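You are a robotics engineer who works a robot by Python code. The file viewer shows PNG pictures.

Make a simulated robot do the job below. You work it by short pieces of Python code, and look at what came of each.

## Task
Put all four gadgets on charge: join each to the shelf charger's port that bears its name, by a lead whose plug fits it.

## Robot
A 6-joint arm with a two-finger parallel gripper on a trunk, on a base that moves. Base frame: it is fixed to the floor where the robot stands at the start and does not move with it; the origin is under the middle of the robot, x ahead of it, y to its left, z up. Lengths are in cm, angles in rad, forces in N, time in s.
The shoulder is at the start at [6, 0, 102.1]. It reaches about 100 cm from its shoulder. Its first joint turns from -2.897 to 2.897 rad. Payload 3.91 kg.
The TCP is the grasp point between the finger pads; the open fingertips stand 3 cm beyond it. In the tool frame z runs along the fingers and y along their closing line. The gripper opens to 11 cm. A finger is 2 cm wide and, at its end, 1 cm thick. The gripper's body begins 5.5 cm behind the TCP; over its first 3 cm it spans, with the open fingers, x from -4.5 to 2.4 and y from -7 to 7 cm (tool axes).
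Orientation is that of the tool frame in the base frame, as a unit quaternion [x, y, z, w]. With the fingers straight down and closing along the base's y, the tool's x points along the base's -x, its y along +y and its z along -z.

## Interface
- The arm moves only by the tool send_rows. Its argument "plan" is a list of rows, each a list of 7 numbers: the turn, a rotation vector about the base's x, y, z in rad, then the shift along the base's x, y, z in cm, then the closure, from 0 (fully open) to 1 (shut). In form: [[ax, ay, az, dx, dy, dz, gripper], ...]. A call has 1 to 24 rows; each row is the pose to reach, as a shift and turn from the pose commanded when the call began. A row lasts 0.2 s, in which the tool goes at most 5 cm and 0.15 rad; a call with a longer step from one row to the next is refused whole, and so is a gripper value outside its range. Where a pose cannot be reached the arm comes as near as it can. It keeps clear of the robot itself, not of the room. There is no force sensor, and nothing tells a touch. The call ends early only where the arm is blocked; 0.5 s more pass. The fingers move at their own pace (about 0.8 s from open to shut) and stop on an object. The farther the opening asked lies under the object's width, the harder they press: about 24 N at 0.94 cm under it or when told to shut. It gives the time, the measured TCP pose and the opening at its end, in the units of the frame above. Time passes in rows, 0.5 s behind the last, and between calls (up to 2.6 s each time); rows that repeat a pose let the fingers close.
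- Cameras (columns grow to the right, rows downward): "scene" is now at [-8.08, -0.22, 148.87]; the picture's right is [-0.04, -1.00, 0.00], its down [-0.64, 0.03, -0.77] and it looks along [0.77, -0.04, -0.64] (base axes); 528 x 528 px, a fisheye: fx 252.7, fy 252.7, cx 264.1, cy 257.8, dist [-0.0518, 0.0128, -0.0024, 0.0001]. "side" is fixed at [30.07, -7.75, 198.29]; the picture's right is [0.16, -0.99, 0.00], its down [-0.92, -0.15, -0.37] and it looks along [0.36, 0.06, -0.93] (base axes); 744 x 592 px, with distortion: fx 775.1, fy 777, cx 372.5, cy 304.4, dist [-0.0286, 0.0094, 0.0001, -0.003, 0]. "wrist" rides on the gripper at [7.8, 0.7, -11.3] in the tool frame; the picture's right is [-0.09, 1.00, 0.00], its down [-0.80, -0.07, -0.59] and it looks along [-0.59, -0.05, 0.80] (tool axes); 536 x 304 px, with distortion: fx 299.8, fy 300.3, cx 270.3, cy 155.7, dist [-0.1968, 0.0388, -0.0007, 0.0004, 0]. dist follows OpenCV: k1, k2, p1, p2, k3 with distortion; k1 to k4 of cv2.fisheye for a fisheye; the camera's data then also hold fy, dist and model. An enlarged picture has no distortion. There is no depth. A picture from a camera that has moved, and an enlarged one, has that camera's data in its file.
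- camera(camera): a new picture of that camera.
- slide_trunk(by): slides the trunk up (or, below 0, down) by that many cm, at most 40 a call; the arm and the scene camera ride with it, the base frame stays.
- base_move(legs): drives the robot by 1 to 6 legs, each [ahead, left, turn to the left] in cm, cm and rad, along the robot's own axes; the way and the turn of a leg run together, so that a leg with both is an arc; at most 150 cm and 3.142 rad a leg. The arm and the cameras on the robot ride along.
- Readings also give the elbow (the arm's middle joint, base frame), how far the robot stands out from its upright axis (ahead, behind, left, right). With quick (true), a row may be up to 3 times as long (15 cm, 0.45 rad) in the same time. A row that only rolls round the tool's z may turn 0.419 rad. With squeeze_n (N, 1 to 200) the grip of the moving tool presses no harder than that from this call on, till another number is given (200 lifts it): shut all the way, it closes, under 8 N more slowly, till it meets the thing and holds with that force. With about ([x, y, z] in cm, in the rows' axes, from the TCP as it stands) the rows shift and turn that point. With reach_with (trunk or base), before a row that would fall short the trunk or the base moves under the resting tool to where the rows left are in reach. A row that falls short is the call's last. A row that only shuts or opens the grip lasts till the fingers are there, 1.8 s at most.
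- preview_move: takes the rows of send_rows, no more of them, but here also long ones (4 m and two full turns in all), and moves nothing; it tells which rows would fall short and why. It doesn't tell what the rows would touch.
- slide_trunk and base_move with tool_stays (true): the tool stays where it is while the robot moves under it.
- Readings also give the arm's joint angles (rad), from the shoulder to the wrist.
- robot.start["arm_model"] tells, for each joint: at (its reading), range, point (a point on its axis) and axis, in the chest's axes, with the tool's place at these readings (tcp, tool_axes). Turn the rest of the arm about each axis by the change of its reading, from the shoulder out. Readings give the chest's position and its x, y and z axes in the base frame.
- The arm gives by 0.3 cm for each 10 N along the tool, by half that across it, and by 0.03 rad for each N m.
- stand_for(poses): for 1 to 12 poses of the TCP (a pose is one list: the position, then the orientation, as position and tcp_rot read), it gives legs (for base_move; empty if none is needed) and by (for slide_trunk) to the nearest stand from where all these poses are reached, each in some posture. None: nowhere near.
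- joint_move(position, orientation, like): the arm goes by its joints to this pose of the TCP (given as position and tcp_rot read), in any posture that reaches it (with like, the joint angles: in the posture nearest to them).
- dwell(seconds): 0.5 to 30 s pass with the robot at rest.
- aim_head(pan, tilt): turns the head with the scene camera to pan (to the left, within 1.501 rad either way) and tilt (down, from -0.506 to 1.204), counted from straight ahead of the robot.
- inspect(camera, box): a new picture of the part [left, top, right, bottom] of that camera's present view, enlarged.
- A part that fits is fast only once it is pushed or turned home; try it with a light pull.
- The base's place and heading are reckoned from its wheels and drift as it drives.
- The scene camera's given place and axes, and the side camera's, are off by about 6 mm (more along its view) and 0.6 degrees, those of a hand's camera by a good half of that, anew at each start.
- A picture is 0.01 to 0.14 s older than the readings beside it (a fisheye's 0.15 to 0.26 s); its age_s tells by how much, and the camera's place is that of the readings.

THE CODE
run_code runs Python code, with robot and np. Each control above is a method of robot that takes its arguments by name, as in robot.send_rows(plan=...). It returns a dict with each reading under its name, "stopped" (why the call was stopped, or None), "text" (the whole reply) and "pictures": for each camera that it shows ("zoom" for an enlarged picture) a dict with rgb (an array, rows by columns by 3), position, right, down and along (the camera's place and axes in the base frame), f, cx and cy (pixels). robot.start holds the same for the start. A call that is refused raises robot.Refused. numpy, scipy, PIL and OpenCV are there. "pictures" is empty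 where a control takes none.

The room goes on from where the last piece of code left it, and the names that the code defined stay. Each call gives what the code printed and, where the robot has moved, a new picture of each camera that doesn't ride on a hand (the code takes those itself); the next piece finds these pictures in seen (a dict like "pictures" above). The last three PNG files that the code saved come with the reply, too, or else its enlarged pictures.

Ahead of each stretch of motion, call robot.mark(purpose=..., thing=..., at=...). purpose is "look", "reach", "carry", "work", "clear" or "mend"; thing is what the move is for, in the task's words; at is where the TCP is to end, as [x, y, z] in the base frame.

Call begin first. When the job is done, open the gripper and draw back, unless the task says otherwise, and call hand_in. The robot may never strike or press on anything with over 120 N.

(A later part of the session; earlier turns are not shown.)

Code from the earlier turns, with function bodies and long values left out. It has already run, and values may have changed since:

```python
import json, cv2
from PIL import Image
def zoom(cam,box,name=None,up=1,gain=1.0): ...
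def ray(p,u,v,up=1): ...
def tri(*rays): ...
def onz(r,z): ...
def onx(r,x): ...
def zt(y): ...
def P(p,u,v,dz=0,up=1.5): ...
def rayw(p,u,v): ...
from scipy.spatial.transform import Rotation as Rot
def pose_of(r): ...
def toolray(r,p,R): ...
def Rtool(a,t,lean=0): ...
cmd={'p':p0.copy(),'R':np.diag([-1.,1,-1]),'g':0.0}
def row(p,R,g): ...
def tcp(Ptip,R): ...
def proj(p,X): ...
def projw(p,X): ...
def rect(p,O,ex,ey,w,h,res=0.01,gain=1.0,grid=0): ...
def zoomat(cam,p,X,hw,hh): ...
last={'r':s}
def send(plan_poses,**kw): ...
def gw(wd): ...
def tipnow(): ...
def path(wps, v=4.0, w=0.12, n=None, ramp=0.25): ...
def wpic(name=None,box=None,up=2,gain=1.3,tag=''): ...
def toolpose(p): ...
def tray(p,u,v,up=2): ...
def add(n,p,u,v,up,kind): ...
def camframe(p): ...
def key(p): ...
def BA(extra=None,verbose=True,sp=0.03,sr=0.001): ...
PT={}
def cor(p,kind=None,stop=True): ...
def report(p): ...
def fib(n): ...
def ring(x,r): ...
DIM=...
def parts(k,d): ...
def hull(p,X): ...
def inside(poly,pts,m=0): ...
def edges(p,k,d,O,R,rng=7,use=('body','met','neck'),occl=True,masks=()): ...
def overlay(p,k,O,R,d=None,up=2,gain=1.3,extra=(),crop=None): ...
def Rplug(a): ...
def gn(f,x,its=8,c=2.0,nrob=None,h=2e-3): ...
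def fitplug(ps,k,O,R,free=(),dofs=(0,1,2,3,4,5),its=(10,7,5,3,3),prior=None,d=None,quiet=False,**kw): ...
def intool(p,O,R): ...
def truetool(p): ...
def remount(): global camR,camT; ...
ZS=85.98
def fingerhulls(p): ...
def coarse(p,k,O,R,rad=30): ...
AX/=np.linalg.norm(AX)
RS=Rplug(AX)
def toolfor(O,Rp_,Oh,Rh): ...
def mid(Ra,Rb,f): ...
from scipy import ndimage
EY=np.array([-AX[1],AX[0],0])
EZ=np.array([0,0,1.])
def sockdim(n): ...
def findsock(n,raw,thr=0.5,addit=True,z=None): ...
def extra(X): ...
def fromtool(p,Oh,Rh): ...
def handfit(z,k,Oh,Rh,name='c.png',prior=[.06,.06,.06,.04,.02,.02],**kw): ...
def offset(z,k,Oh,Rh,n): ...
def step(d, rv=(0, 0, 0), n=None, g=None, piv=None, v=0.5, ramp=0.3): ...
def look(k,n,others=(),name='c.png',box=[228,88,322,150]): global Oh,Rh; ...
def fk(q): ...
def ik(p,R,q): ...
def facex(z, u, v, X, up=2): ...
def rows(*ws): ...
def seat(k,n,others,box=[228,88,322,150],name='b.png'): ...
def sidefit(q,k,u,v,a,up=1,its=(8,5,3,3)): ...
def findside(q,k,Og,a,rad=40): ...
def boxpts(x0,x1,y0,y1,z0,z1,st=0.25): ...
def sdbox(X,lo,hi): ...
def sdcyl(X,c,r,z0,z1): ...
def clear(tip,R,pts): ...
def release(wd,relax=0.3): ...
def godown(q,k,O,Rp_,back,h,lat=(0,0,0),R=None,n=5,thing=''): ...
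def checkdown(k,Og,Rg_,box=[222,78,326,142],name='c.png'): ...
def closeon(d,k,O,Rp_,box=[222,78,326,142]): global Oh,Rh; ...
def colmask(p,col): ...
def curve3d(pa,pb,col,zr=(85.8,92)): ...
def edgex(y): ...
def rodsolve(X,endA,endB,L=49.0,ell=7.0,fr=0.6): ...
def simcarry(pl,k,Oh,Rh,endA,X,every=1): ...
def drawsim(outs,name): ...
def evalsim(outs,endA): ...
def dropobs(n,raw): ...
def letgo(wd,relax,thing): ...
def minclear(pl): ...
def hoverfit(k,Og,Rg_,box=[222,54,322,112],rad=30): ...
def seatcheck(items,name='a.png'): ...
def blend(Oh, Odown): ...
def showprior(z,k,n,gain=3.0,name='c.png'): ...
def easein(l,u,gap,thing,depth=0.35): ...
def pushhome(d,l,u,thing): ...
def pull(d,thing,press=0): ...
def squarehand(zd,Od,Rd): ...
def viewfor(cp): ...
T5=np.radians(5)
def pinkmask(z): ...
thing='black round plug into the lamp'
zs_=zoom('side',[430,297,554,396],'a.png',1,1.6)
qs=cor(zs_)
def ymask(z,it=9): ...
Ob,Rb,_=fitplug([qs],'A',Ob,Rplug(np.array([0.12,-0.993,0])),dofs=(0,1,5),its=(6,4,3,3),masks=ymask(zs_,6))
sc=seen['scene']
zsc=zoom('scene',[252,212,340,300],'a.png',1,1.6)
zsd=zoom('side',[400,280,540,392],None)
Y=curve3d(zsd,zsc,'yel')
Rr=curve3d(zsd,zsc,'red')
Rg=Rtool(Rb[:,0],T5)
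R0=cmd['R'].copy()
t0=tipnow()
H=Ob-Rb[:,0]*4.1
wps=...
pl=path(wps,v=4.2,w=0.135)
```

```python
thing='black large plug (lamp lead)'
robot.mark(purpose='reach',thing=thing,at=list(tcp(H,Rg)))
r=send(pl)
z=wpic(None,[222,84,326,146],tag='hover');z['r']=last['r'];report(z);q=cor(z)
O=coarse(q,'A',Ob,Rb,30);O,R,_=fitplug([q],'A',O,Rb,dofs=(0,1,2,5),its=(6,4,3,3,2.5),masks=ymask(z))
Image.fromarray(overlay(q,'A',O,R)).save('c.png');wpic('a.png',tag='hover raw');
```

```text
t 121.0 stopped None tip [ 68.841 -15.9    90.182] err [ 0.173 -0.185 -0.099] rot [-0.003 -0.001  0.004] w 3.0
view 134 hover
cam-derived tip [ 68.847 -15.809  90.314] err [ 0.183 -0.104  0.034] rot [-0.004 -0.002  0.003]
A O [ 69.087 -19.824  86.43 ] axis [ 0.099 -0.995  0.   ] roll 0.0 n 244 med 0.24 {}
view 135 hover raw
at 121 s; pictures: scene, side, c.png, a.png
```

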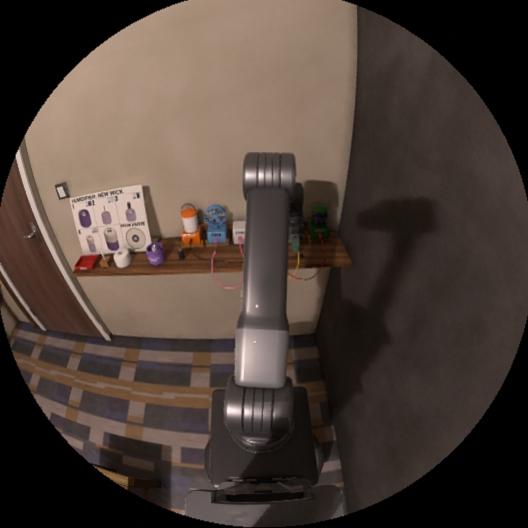

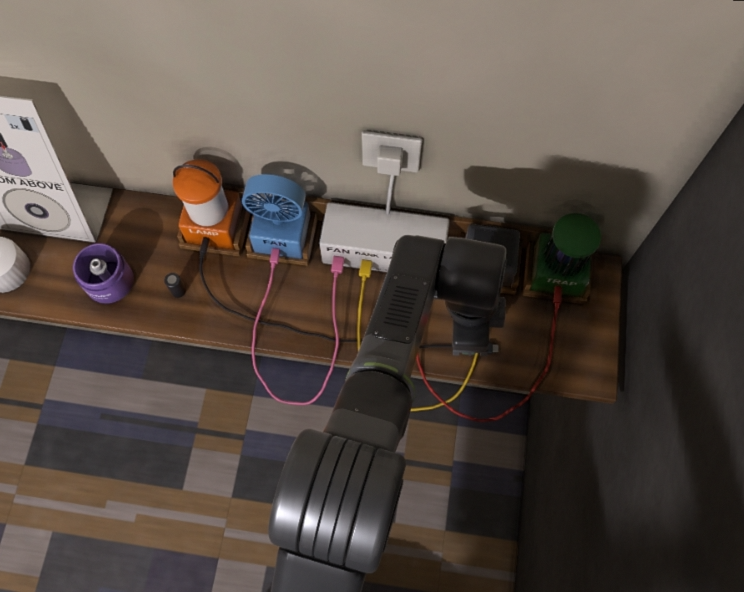

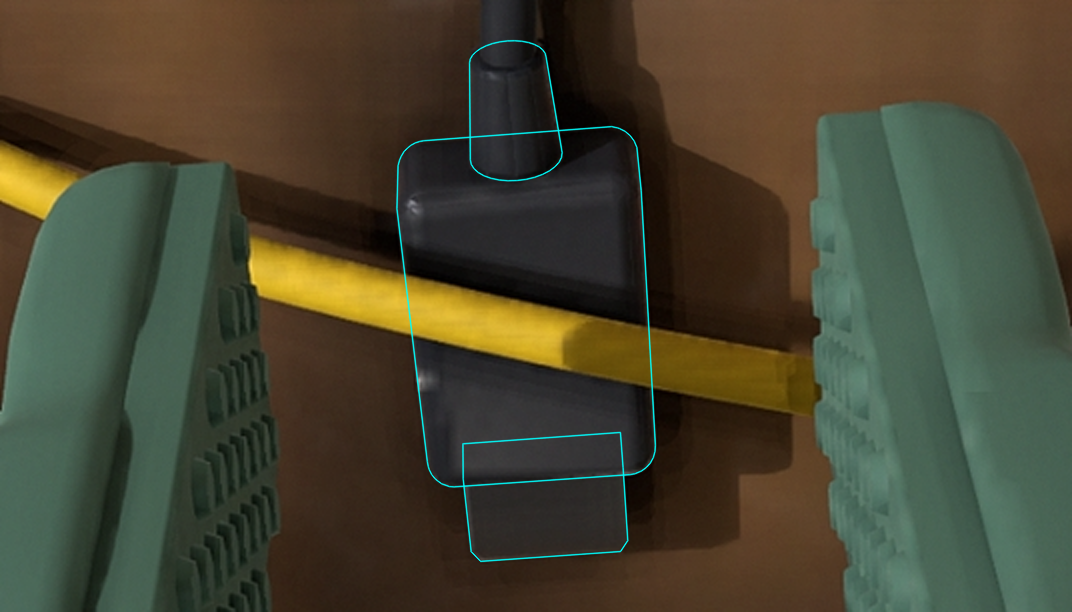

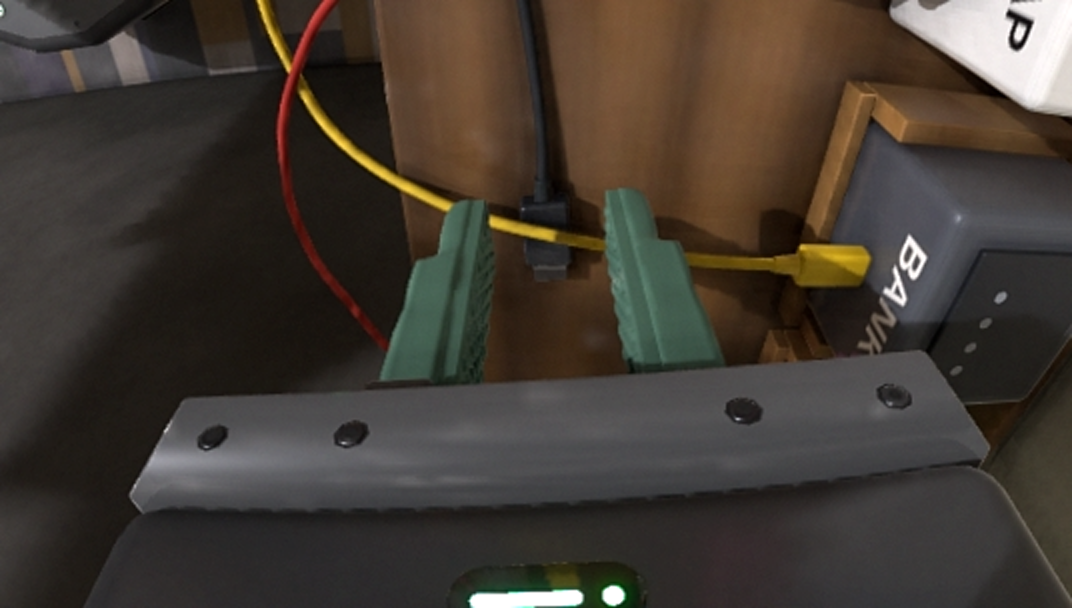

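```python
zy=wpic(None,[180,70,380,183],tag='yellow')
Y=curve3d(zs_,zy,'yel')
for x in np.arange(65,74,1.0):
    m=np.abs(Y[:,0]-x)<0.4
    if m.sum():
        X=np.median(Y[m],0);print(x,np.round(X,2),'in plug frame',np.round(R.T@(X-O),2))
a_,Rt=truetool(q);print('tip in plug frame',R.T@(a_+3*Rt[:,2]-O))
Oq,Rq=O.copy(),R.copy()
want=O-R[:,0]*1.45;want[2]=ZS+0.15
G=tipnow()+want-(a_+3*Rt[:,2])
w1=G-R[:,0]*2.65+[0,0,1.3];w2=G-R[:,0]*2.2+[0,0,0.3]
pl=path([(w1,cmd['R'],cmd['g']),(w2,cmd['R'],cmd['g']),(G,cmd['R'],cmd['g'])],n=9,ramp=0.3)
print(np.round([R.T@(a+3*b[:,2]-G) for a,b,c in pl],2),minclear(pl))
```

```text
view 136 yellow
65.0 [ 64.96 -16.97  86.82] in plug frame [-3.25 -3.82  0.39]
66.0 [ 65.64 -17.12  87.33] in plug frame [-3.03 -3.16  0.9 ]
67.0 [ 67.2  -17.36  87.68] in plug frame [-2.64 -1.63  1.25]
68.0 [ 68.06 -17.41  87.99] in plug frame [-2.51 -0.79  1.56]
69.0 [ 68.92 -17.45  88.29] in plug frame [-2.38  0.07  1.86]
tip in plug frame [-4.019  0.16   3.885]
[[-2.58  0.14  3.99]
 [-2.61  0.08  3.42]
 [-2.64  0.03  2.52]
 [-2.65  0.    1.56]
 [-2.42  0.    0.54]
 [-1.79 -0.    0.16]
 [-0.92  0.    0.03]
 [-0.25 -0.    0.  ]
 [ 0.    0.   -0.  ]] 9
at 121 s; pictures: 401_zoom.png
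```

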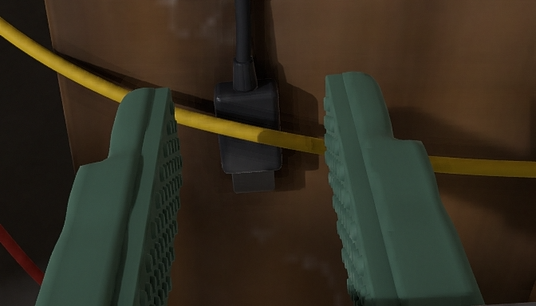

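```python
w1=G-Rq[:,0]*3.0+[0,0,1.4];w2=G-Rq[:,0]*2.5+[0,0,0.3]
pl=path([(w1,cmd['R'],cmd['g']),(w2,cmd['R'],cmd['g']),(G,cmd['R'],cmd['g'])],n=9,ramp=0.3)
print(np.round([Rq.T@(a+3*b[:,2]-G) for a,b,c in pl],2))
robot.mark(purpose='reach',thing=thing,at=list(tcp(G,cmd['R'])))
r=send(pl)
def checkdown2(k,Og,Rg_,box=[222,78,326,142],name='c.png'):
    z=wpic(None,box,tag='down');z['r']=last['r'];report(z);q=cor(z)
    O,R,_=fitplug([q],k,Og,Rg_,dofs=(0,1,2,5),its=(14,10,6,4,3,3,2.5),masks=ymask(z))
    a,Rt=truetool(q);hw=z['w']/2;zs=O[2]-DIM[k]['H']/2
    print('P in plug frame',R.T@(a+3*Rt[:,2]-O),'corner heights',[round(float((a+Rt@[0.97,y,3])[2]-zs),2) for y in(-hw-0.5,-hw,hw,hw+0.5)],'in tool',intool(q,O,R)[0],'yaw',round(float(R[:,0]@Rt[:,1]),3))
    Image.fromarray(overlay(q,k,O,R)).save(name);return z,O,R
zd,Od,Rd=checkdown2('A',Oq,Rq);wpic('a.png',tag='down raw');
```

```text
[[-2.65  0.14  3.98]
 [-2.83  0.09  3.39]
 [-2.97  0.03  2.46]
 [-3.    0.    1.46]
 [-2.63 -0.    0.41]
 [-1.93  0.    0.14]
 [-0.98 -0.    0.03]
 [-0.26 -0.    0.  ]
 [ 0.    0.    0.  ]]
t 124.0 stopped None tip [ 68.936 -18.316  86.312] err [ 0.176 -0.033  0.216] rot [-0.002  0.     0.001] w 3.03
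view 137 down
cam-derived tip [ 69.017 -18.252  86.269] err [0.257 0.025 0.173] rot [-0.001  0.     0.   ]
A O [ 69.142 -19.767  86.426] axis [ 0.099 -0.995  0.   ] roll 0.0 n 290 med 0.2 {}
P in plug frame [-1.519  0.025 -0.157] corner heights [0.21, 0.21, 0.21, 0.21] in tool [-1.527 -0.026  2.978] yaw -0.001
view 138 down raw
at 124 s; pictures: scene, side, c.png, a.png
```

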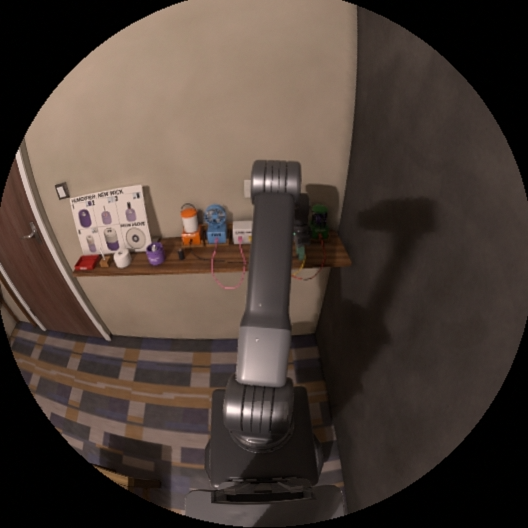

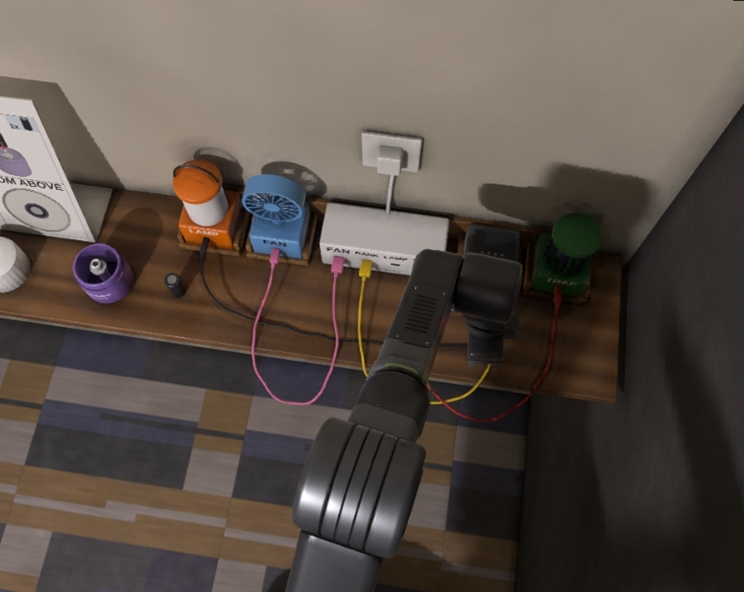

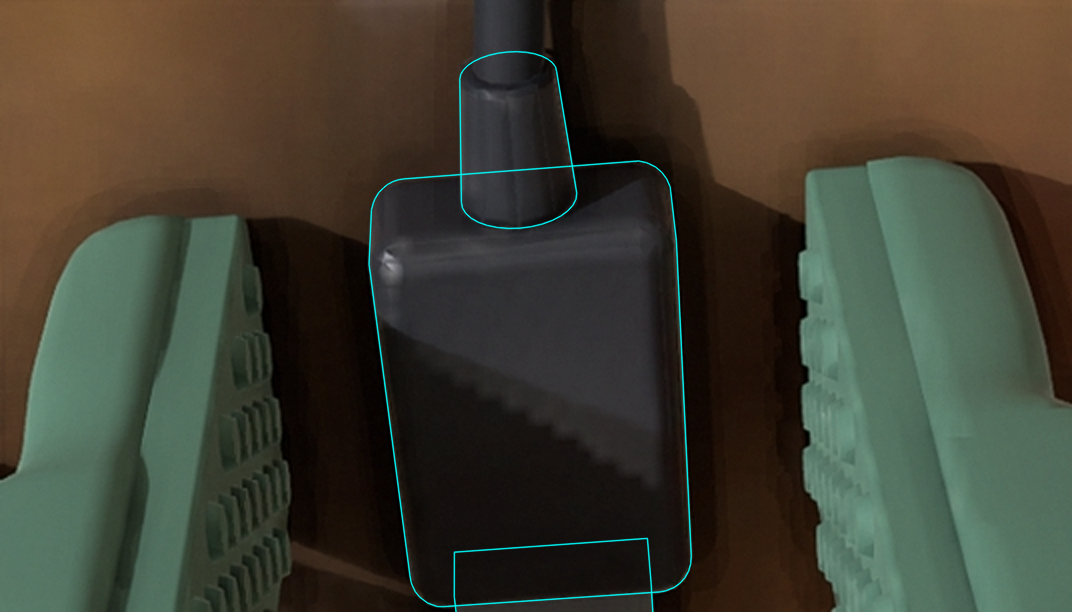

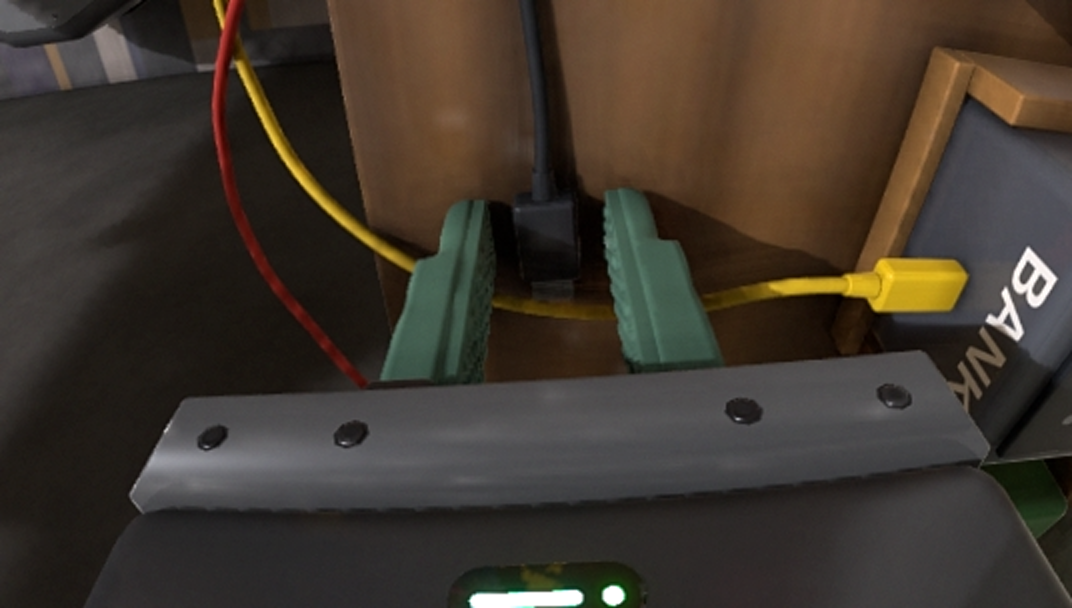

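```python
robot.mark(purpose='reach',thing=thing,at=list(cmd['p']+[0,0,-0.1]))
r=send([(cmd['p']+[0,0,-0.1],cmd['R'],cmd['g']),(cmd['p']+[0,0,-0.1],cmd['R'],1.0)])
Oh,Rh=squarehand(zd,Od,Rd);print(Oh,Rh)
z=wpic(None,[222,84,326,148],tag='held');z['r']=last['r'];report(z)
a,b=handfit(z,'A',Oh+[0,0,-0.1],Rh,name='c.png');print(a,Rot.from_matrix(Rh.T@b).as_rotvec())
```

```text
t 124.9 stopped None tip [ 68.922 -18.242  86.062] err [0.166 0.037 0.066] rot [-0.001  0.002  0.001] w 1.59
[-1.527  0.01   2.978] [[-0.996 -0.    -0.088]
 [ 0.     1.    -0.001]
 [ 0.088 -0.001 -0.996]]
view 139 held
cam-derived tip [ 69.003 -18.122  86.092] err [0.243 0.155 0.096] rot [0.002 0.002 0.002]
A O [ 69.167 -19.697  86.466] axis [ 0.1   -0.995 -0.025] roll -0.001 n 194 med 0.42 {}
in hand [-1.61   0.004  2.762] turn [ 0.001  0.021 -0.001] tip moved [ 0.072 -0.007  0.104]
[-1.61   0.004  2.762] [ 0.001  0.021 -0.001]
at 125 s; pictures: scene, side, c.png
```

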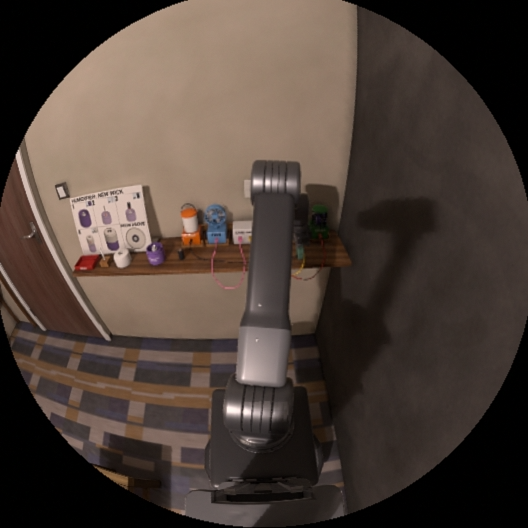

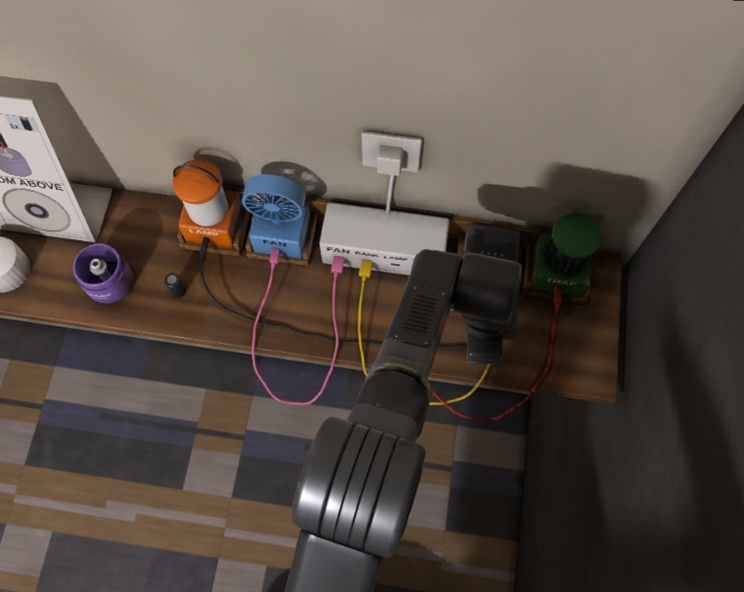

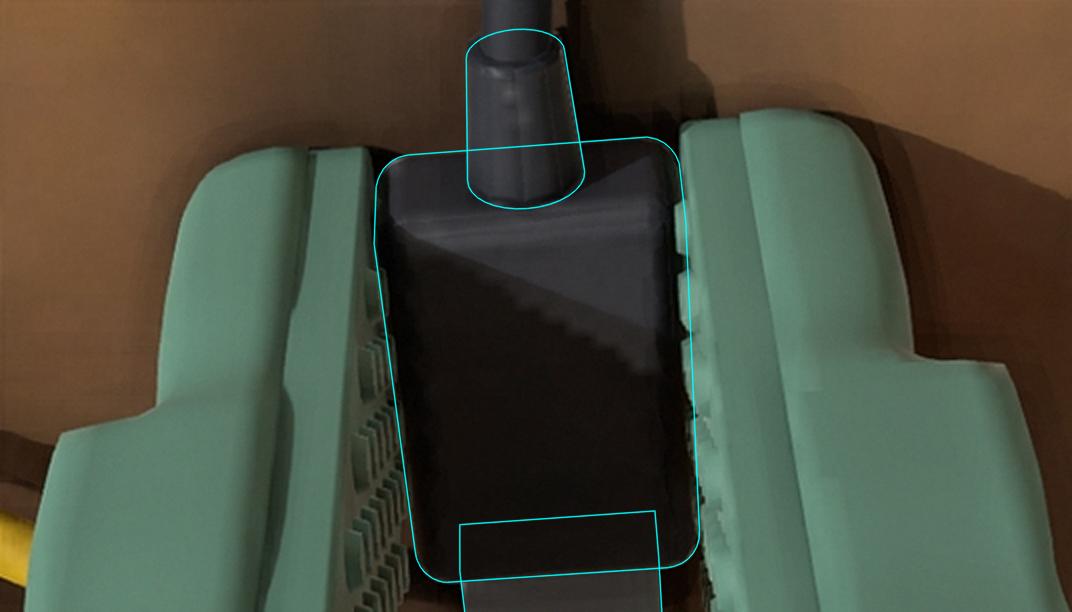

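```python
q=cor(z);O,R=fromtool(q,Oh+[-0.1,0,-0.17],Rh)
O,R,_=fitplug([q],'A',O,R,dofs=(0,1,2),its=(5,4,3,3,2.5),prior=[.06,.06,.06,.04,.02,.02])
a,b=intool(q,O,R);print(a);Oh=a.copy()
Gt,Gr=toolfor(PT['cLAMP']-AX*(0.85+1.25),RS,Oh,Rh)[:2];print(Gt,Gr)
t0=tipnow();R0=cmd['R'].copy()
wps=[(t0-Rq[:,0]*2.4+[0,0,0.18],R0,1.0),(t0-Rq[:,0]*4.6+[0,0,0.45],R0,1.0),(np.array([69.6,-12.3,88.6]),mid(R0,Gr,0.27),1.0),(np.array([72.4,-10.9,91.9]),mid(R0,Gr,0.68),1.0),(np.array([74.2,-7.6,93.0]),mid(R0,Gr,0.92),1.0),(Gt+[-0.35,-0.35,2.6],Gr,1.0),(Gt,Gr,1.0)]
pl=path(wps,v=2.4,w=0.125,ramp=0.18)
print(len(pl),minclear(pl));print(np.round([a+3*b[:,2] for a,b,c in pl],1))
```

```text
A O [ 69.171 -19.76   86.399] axis [ 0.101 -0.995 -0.003] roll -0.002 n 203 med 0.26 {}
[-1.667  0.002  2.834]
[75.239 -3.279 89.227] [[-0.996 -0.016  0.088]
 [-0.016  1.     0.001]
 [-0.088 -0.001 -0.996]]
20 9
[[ 68.7 -18.   86. ]
 [ 68.6 -17.   86.1]
 [ 68.5 -15.4  86.2]
 [ 68.3 -13.5  86.5]
 [ 68.6 -13.   87.1]
 [ 69.  -12.6  87.8]
 [ 69.5 -12.4  88.5]
 [ 70.  -12.1  89.2]
 [ 70.5 -11.8  89.9]
 [ 71.1 -11.6  90.6]
 [ 71.7 -11.4  91.2]
 [ 72.3 -11.   91.8]
 [ 72.9 -10.4  92.3]
 [ 73.5  -9.3  92.7]
 [ 74.1  -7.9  93. ]
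 [ 74.5  -5.8  92.7]
 [ 74.9  -3.7  91.9]
 [ 75.1  -3.4  90.7]
 [ 75.2  -3.3  89.6]
 [ 75.2  -3.3  89.2]]
at 125 s; pictures: none, as the robot has not moved
```

```python
thing='black large plug into the charger LAMP port'
robot.mark(purpose='carry',thing=thing,at=list(tcp(Gt,Gr)))
r=send(pl)
z,a,b,e,rv=look('A','cLAMP',('cLAMP',),box=[222,92,326,156])
wpic('b.png',tag='pre raw');
```

```text
t 129.3 stopped None tip [75.212 -3.219 89.333] err [-0.043  0.072  0.104] rot [-0.004 -0.005  0.001] w 1.59
view 140 look cLAMP
cam-derived tip [75.199 -3.256 89.263] err [-0.04   0.024  0.035] rot [-0.003 -0.001 -0.001]
cLAMP off [ 0.001 -0.065 -0.145] size [1.34 0.57]
stop corr [ 0.055  0.047  0.049  0.    -0.001  0.   ]
view 141 plug cLAMP
A O [76.97  -3.185 89.563] axis [1.    0.009 0.006] roll -0.001 n 265 med 0.26 {}
in hand [-1.718 -0.015  2.913] turn [ 0.002 -0.003 -0.007] tip moved [ 0.058 -0.022 -0.072]
tip - socket (along, left, up) [-1.215  0.083  0.098] roll,pitch,yaw [-0.003 -0.002 -0.001]
tip - socket (along, left, up) [-1.157  0.06   0.027] roll,pitch,yaw [-0.002 -0.006 -0.007]
view 142 pre raw
at 129 s; pictures: scene, side, a.png, c.png, b.png
```

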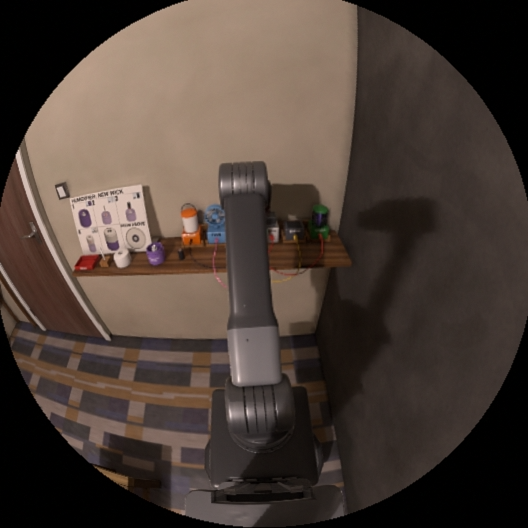

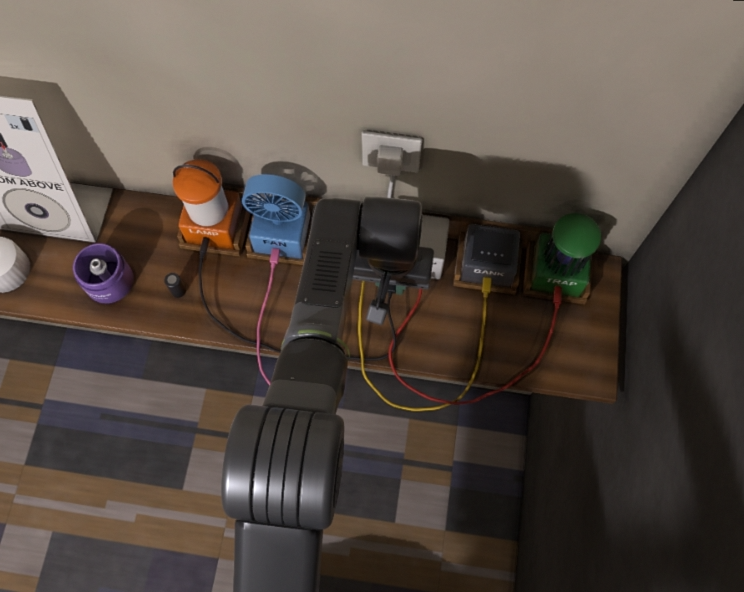

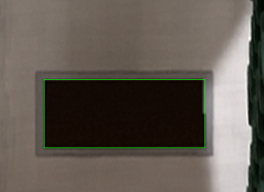

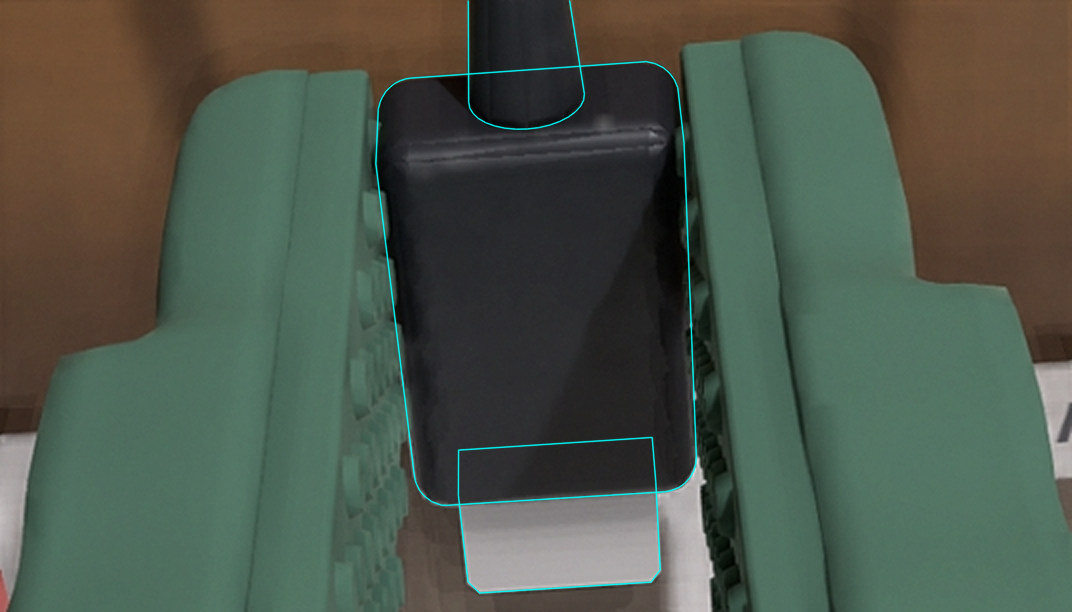

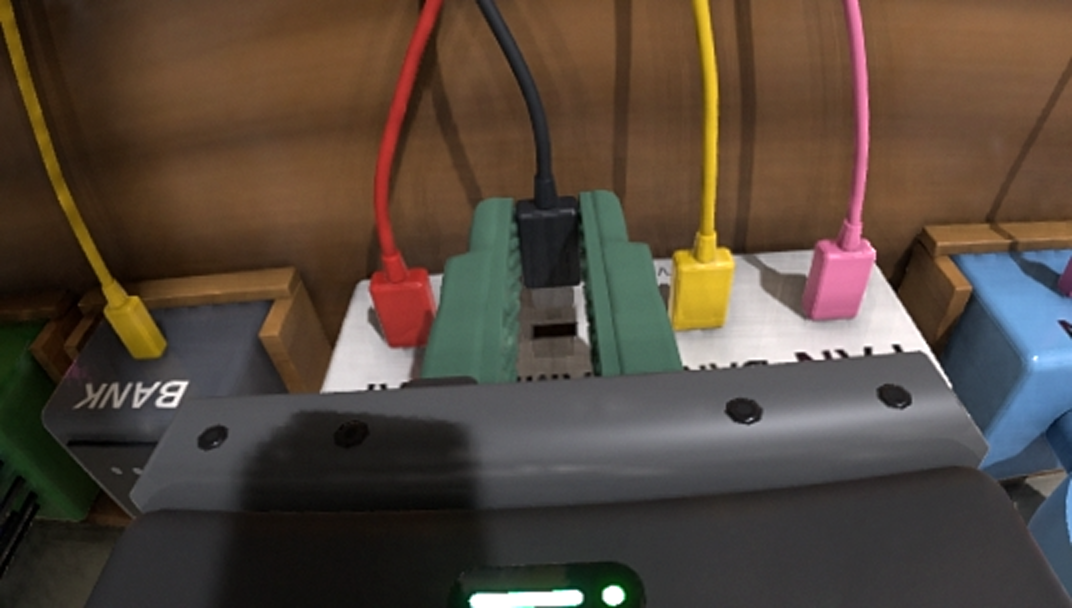

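```python
Oh=0.5*(Oh+a)
w=step((0.9,-0.055,-0.06))
robot.mark(purpose='carry',thing=thing,at=list(tcp(w[0],w[1])))
r=send(path([w],n=3,ramp=0.35))
z=seat('A','cLAMP',(),box=[228,116,326,176]); showprior(z,'A','cLAMP')
q=cor(z);im=rect(q,PT['cLAMP'],EY,-EZ,2.2,1.6,0.0025,1.0);im=(255*(im/255.)**0.6).astype(np.uint8)
wd,ht=sockdim('cLAMP');cv2.rectangle(im,(int(440-wd/2/0.0025),int(320-ht/2/0.0025)),(int(440+wd/2/0.0025),int(320+ht/2/0.0025)),(0,255,0),1);Image.fromarray(im).save('a.png');print(wd,ht)
```

```text
t 130.2 stopped None tip [76.126 -3.4   89.043] err [-0.024 -0.068 -0.126] rot [-0.004 -0.003  0.001] w 1.59
view 143 seat cLAMP
cam-derived tip [76.149 -3.281 89.155] err [ 0.01   0.039 -0.012] rot [-0.003 -0.003  0.001]
view 144 seat cLAMP
tip - socket (along, left, up) [-0.306 -0.018 -0.103] roll,pitch,yaw [-0.003 -0.003  0.001]
1.34 0.58
at 130 s; pictures: scene, side, b.png, c.png, a.png
```

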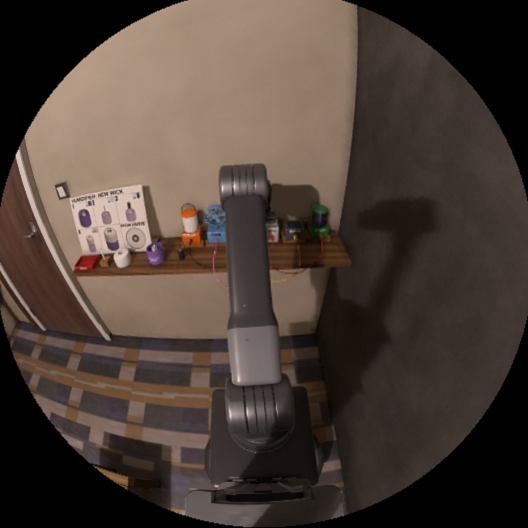

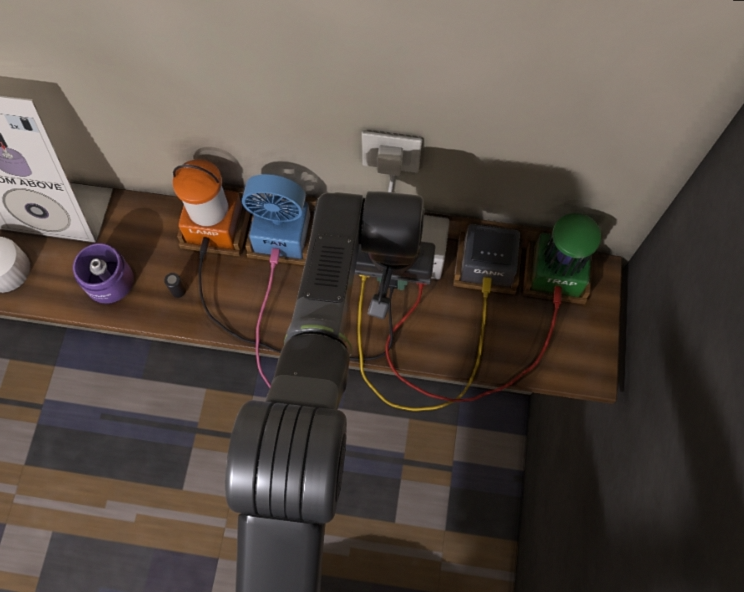

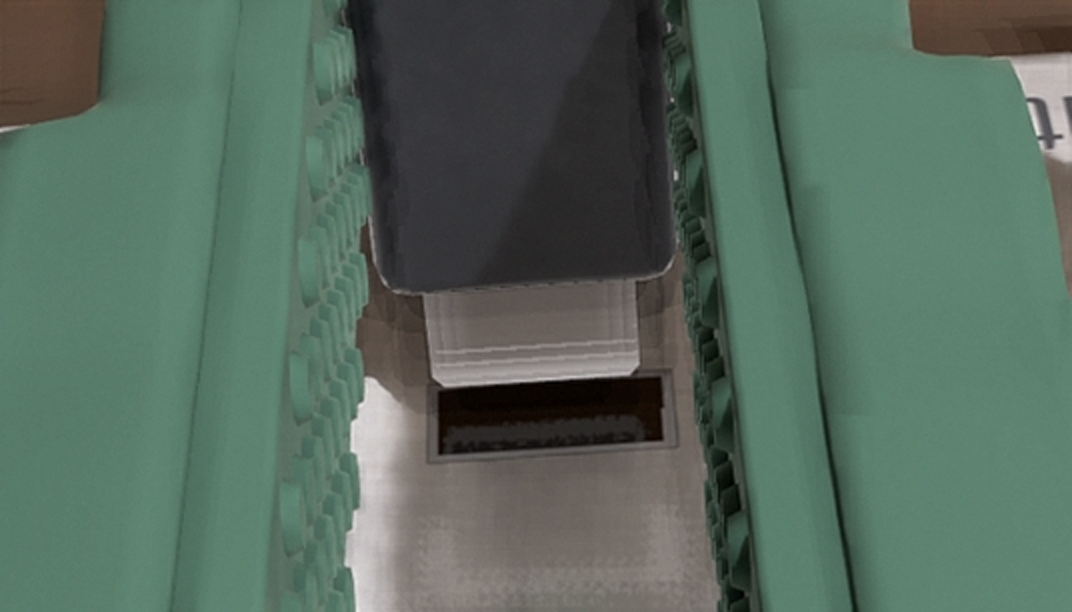

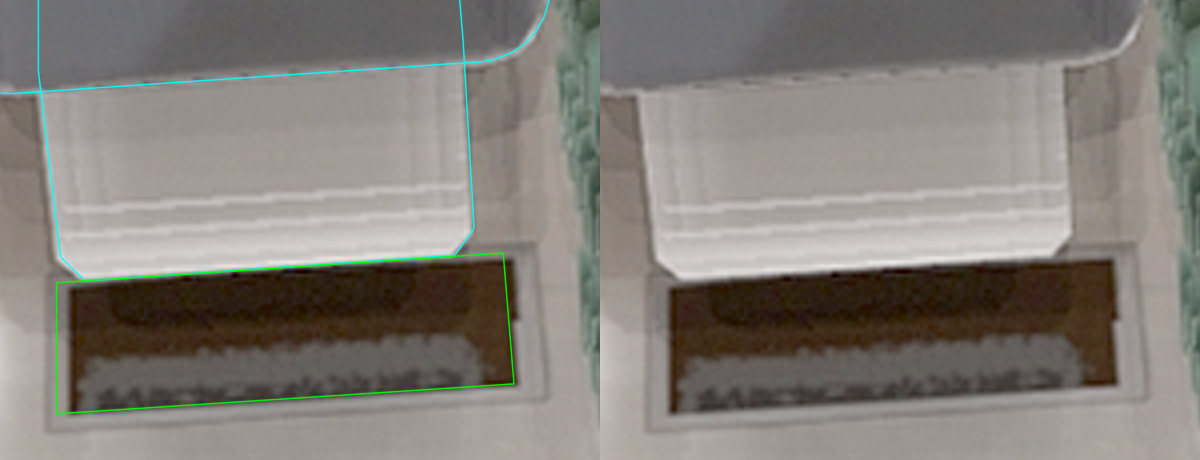

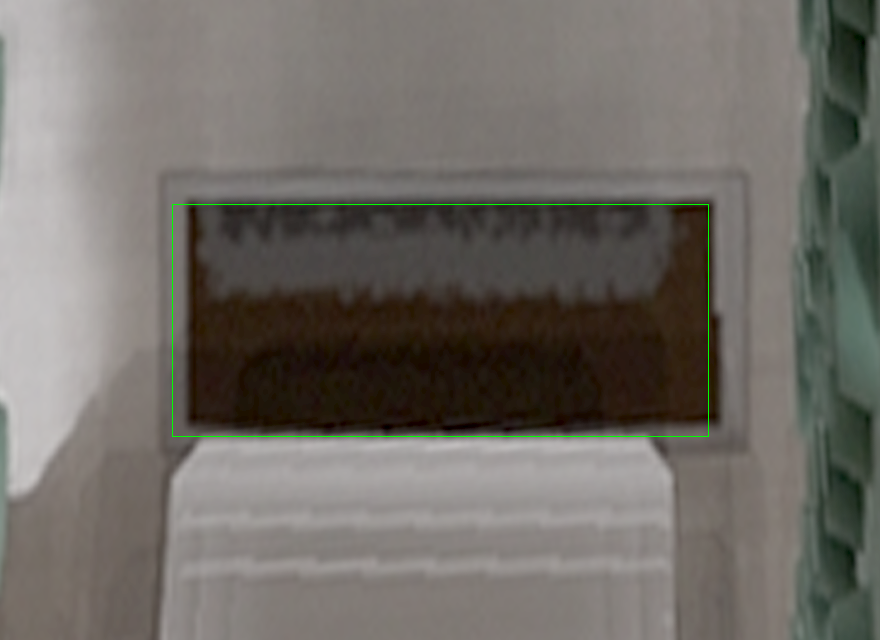

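```python
r=easein(0.05,0.095,0.31,thing,depth=0.38)
z=seat('A','cLAMP',(),box=[228,116,326,176]); showprior(z,'A','cLAMP')
```

```text
t 131.1 stopped None tip [76.632 -3.3   89.241] err [-0.183 -0.029 -0.021] rot [-0.004  0.005  0.001] w 1.59
view 145 seat cLAMP
cam-derived tip [76.778 -3.23  89.311] err [-0.051  0.028  0.048] rot [-0.003  0.003  0.003]
view 146 seat cLAMP
tip - socket (along, left, up) [0.325 0.026 0.037] roll,pitch,yaw [-0.003  0.003  0.003]
at 131 s; pictures: scene, side, b.png, c.png
```

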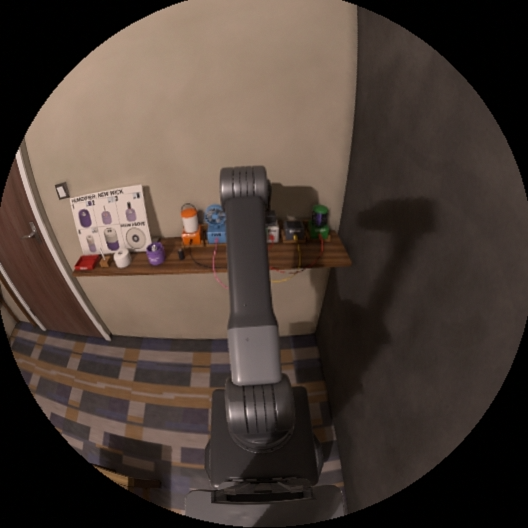

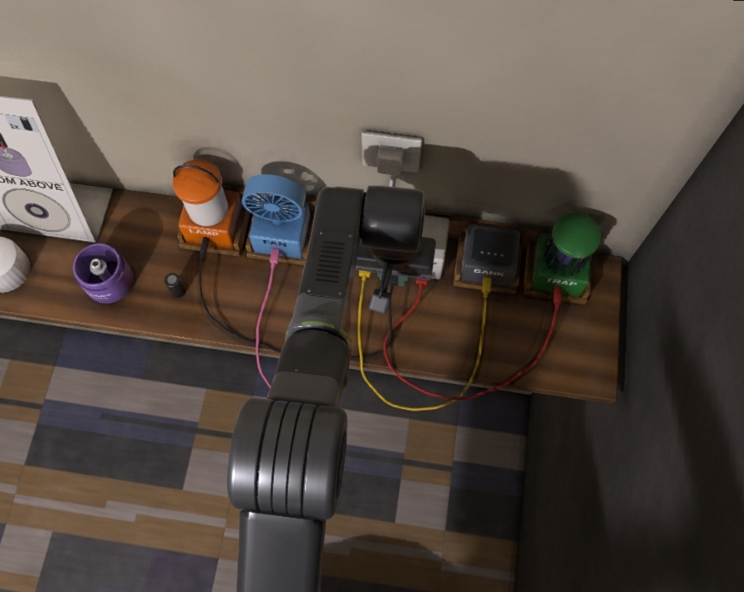

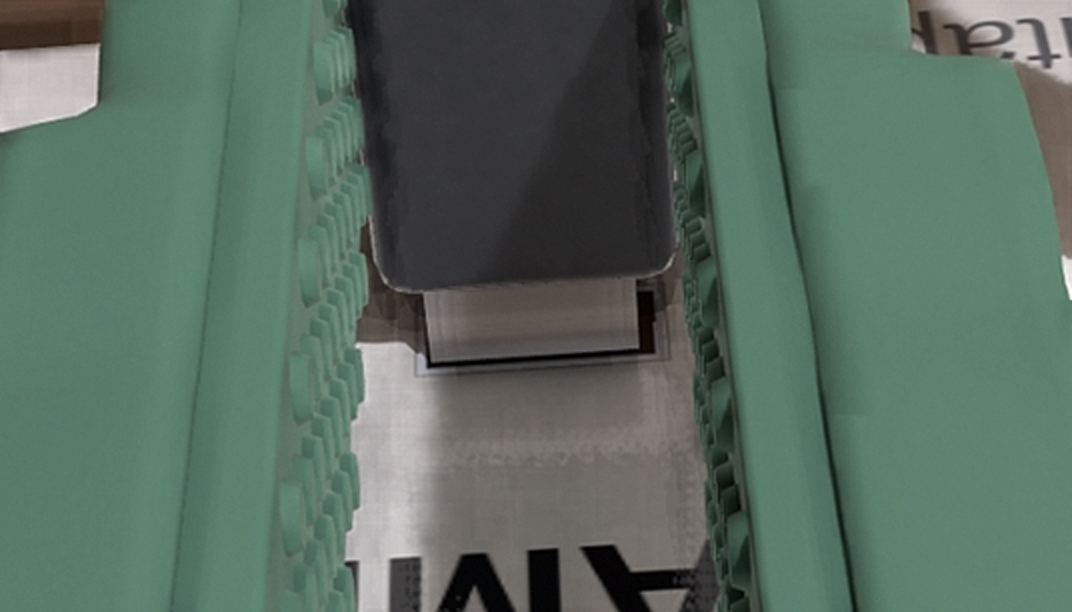

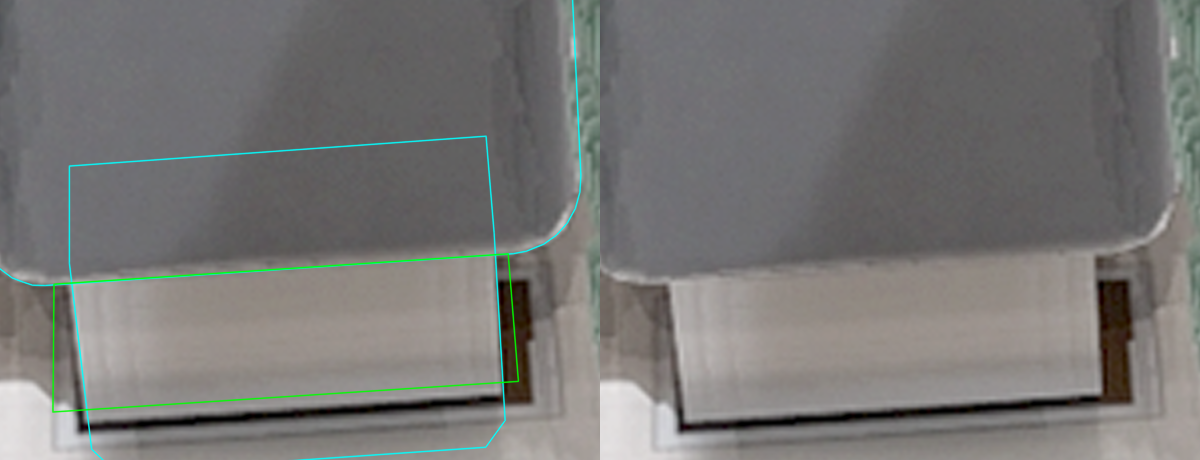

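```python
r=pushhome(1.15,0.015,0,thing)
z=seat('A','cLAMP',(),box=[228,116,326,176]); showprior(z,'A','cLAMP')
```

```text
t 131.9 stopped None tip [77.35  -3.42  89.327] err [-0.573 -0.183  0.069] rot [-0.004  0.019  0.001] w 1.59
view 147 seat cLAMP
cam-derived tip [77.435 -3.301 89.297] err [-0.543 -0.077  0.035] rot [-0.004  0.017 -0.001]
view 148 seat cLAMP
tip - socket (along, left, up) [ 0.985 -0.066 -0.012] roll,pitch,yaw [-0.004  0.017 -0.001]
at 132 s; pictures: scene, side, b.png, c.png
```

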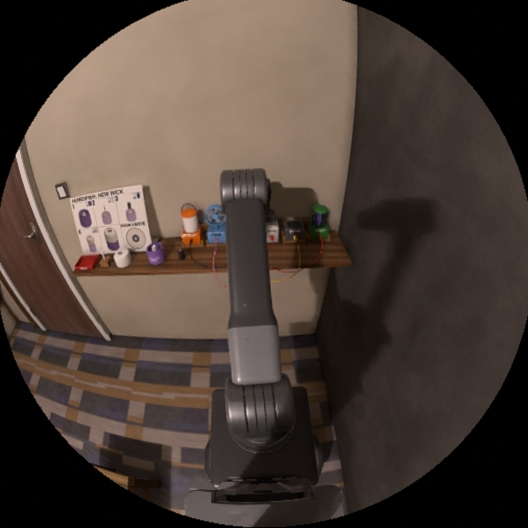

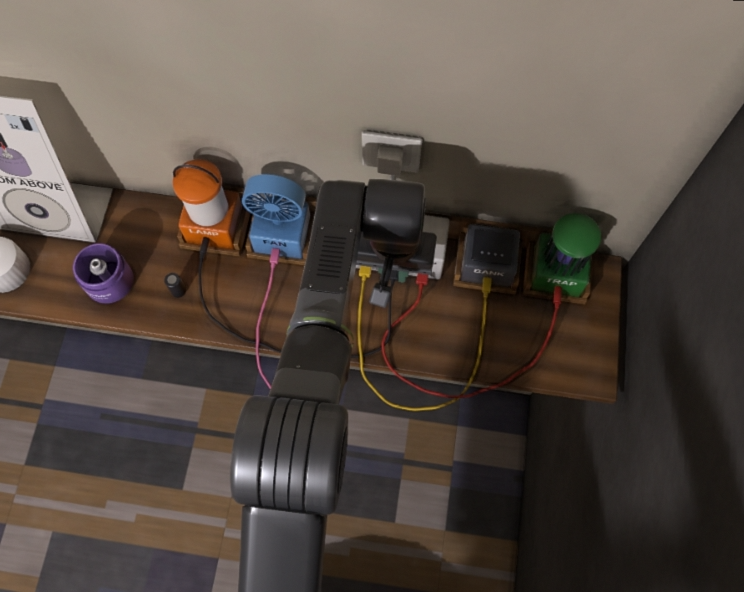

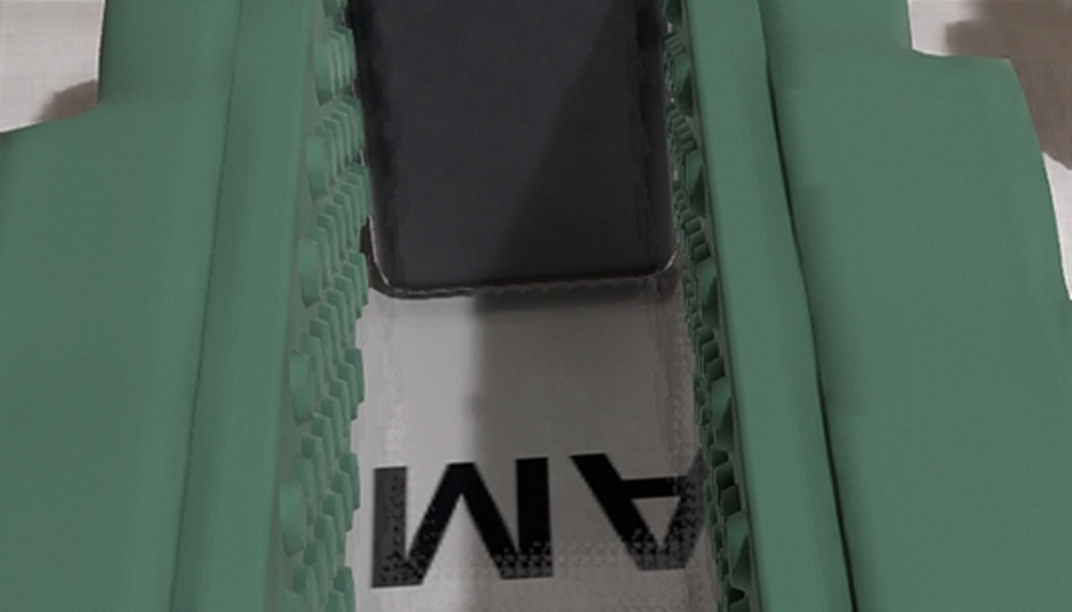

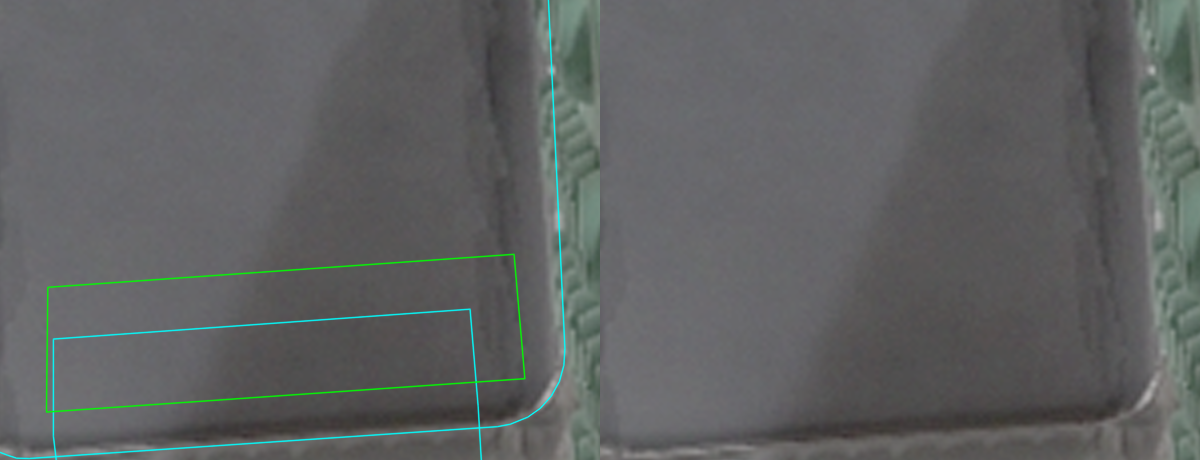

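```python
r=pull(0.88,thing)
z=seat('A','cLAMP',(),box=[228,116,326,176]); wpic('a.png',tag='pull raw');
```

```text
t 132.8 stopped None tip [77.36  -3.41  89.292] err [ 0.257 -0.158  0.029] rot [-0.004 -0.001  0.001] w 1.59
view 149 seat cLAMP
cam-derived tip [77.42  -3.195 89.3  ] err [0.322 0.044 0.037] rot [-0.003  0.    -0.   ]
view 150 seat cLAMP
tip - socket (along, left, up) [0.967 0.043 0.034] roll,pitch,yaw [-0.003  0.    -0.   ]
view 151 pull raw
at 133 s; pictures: scene, side, b.png, a.png
```

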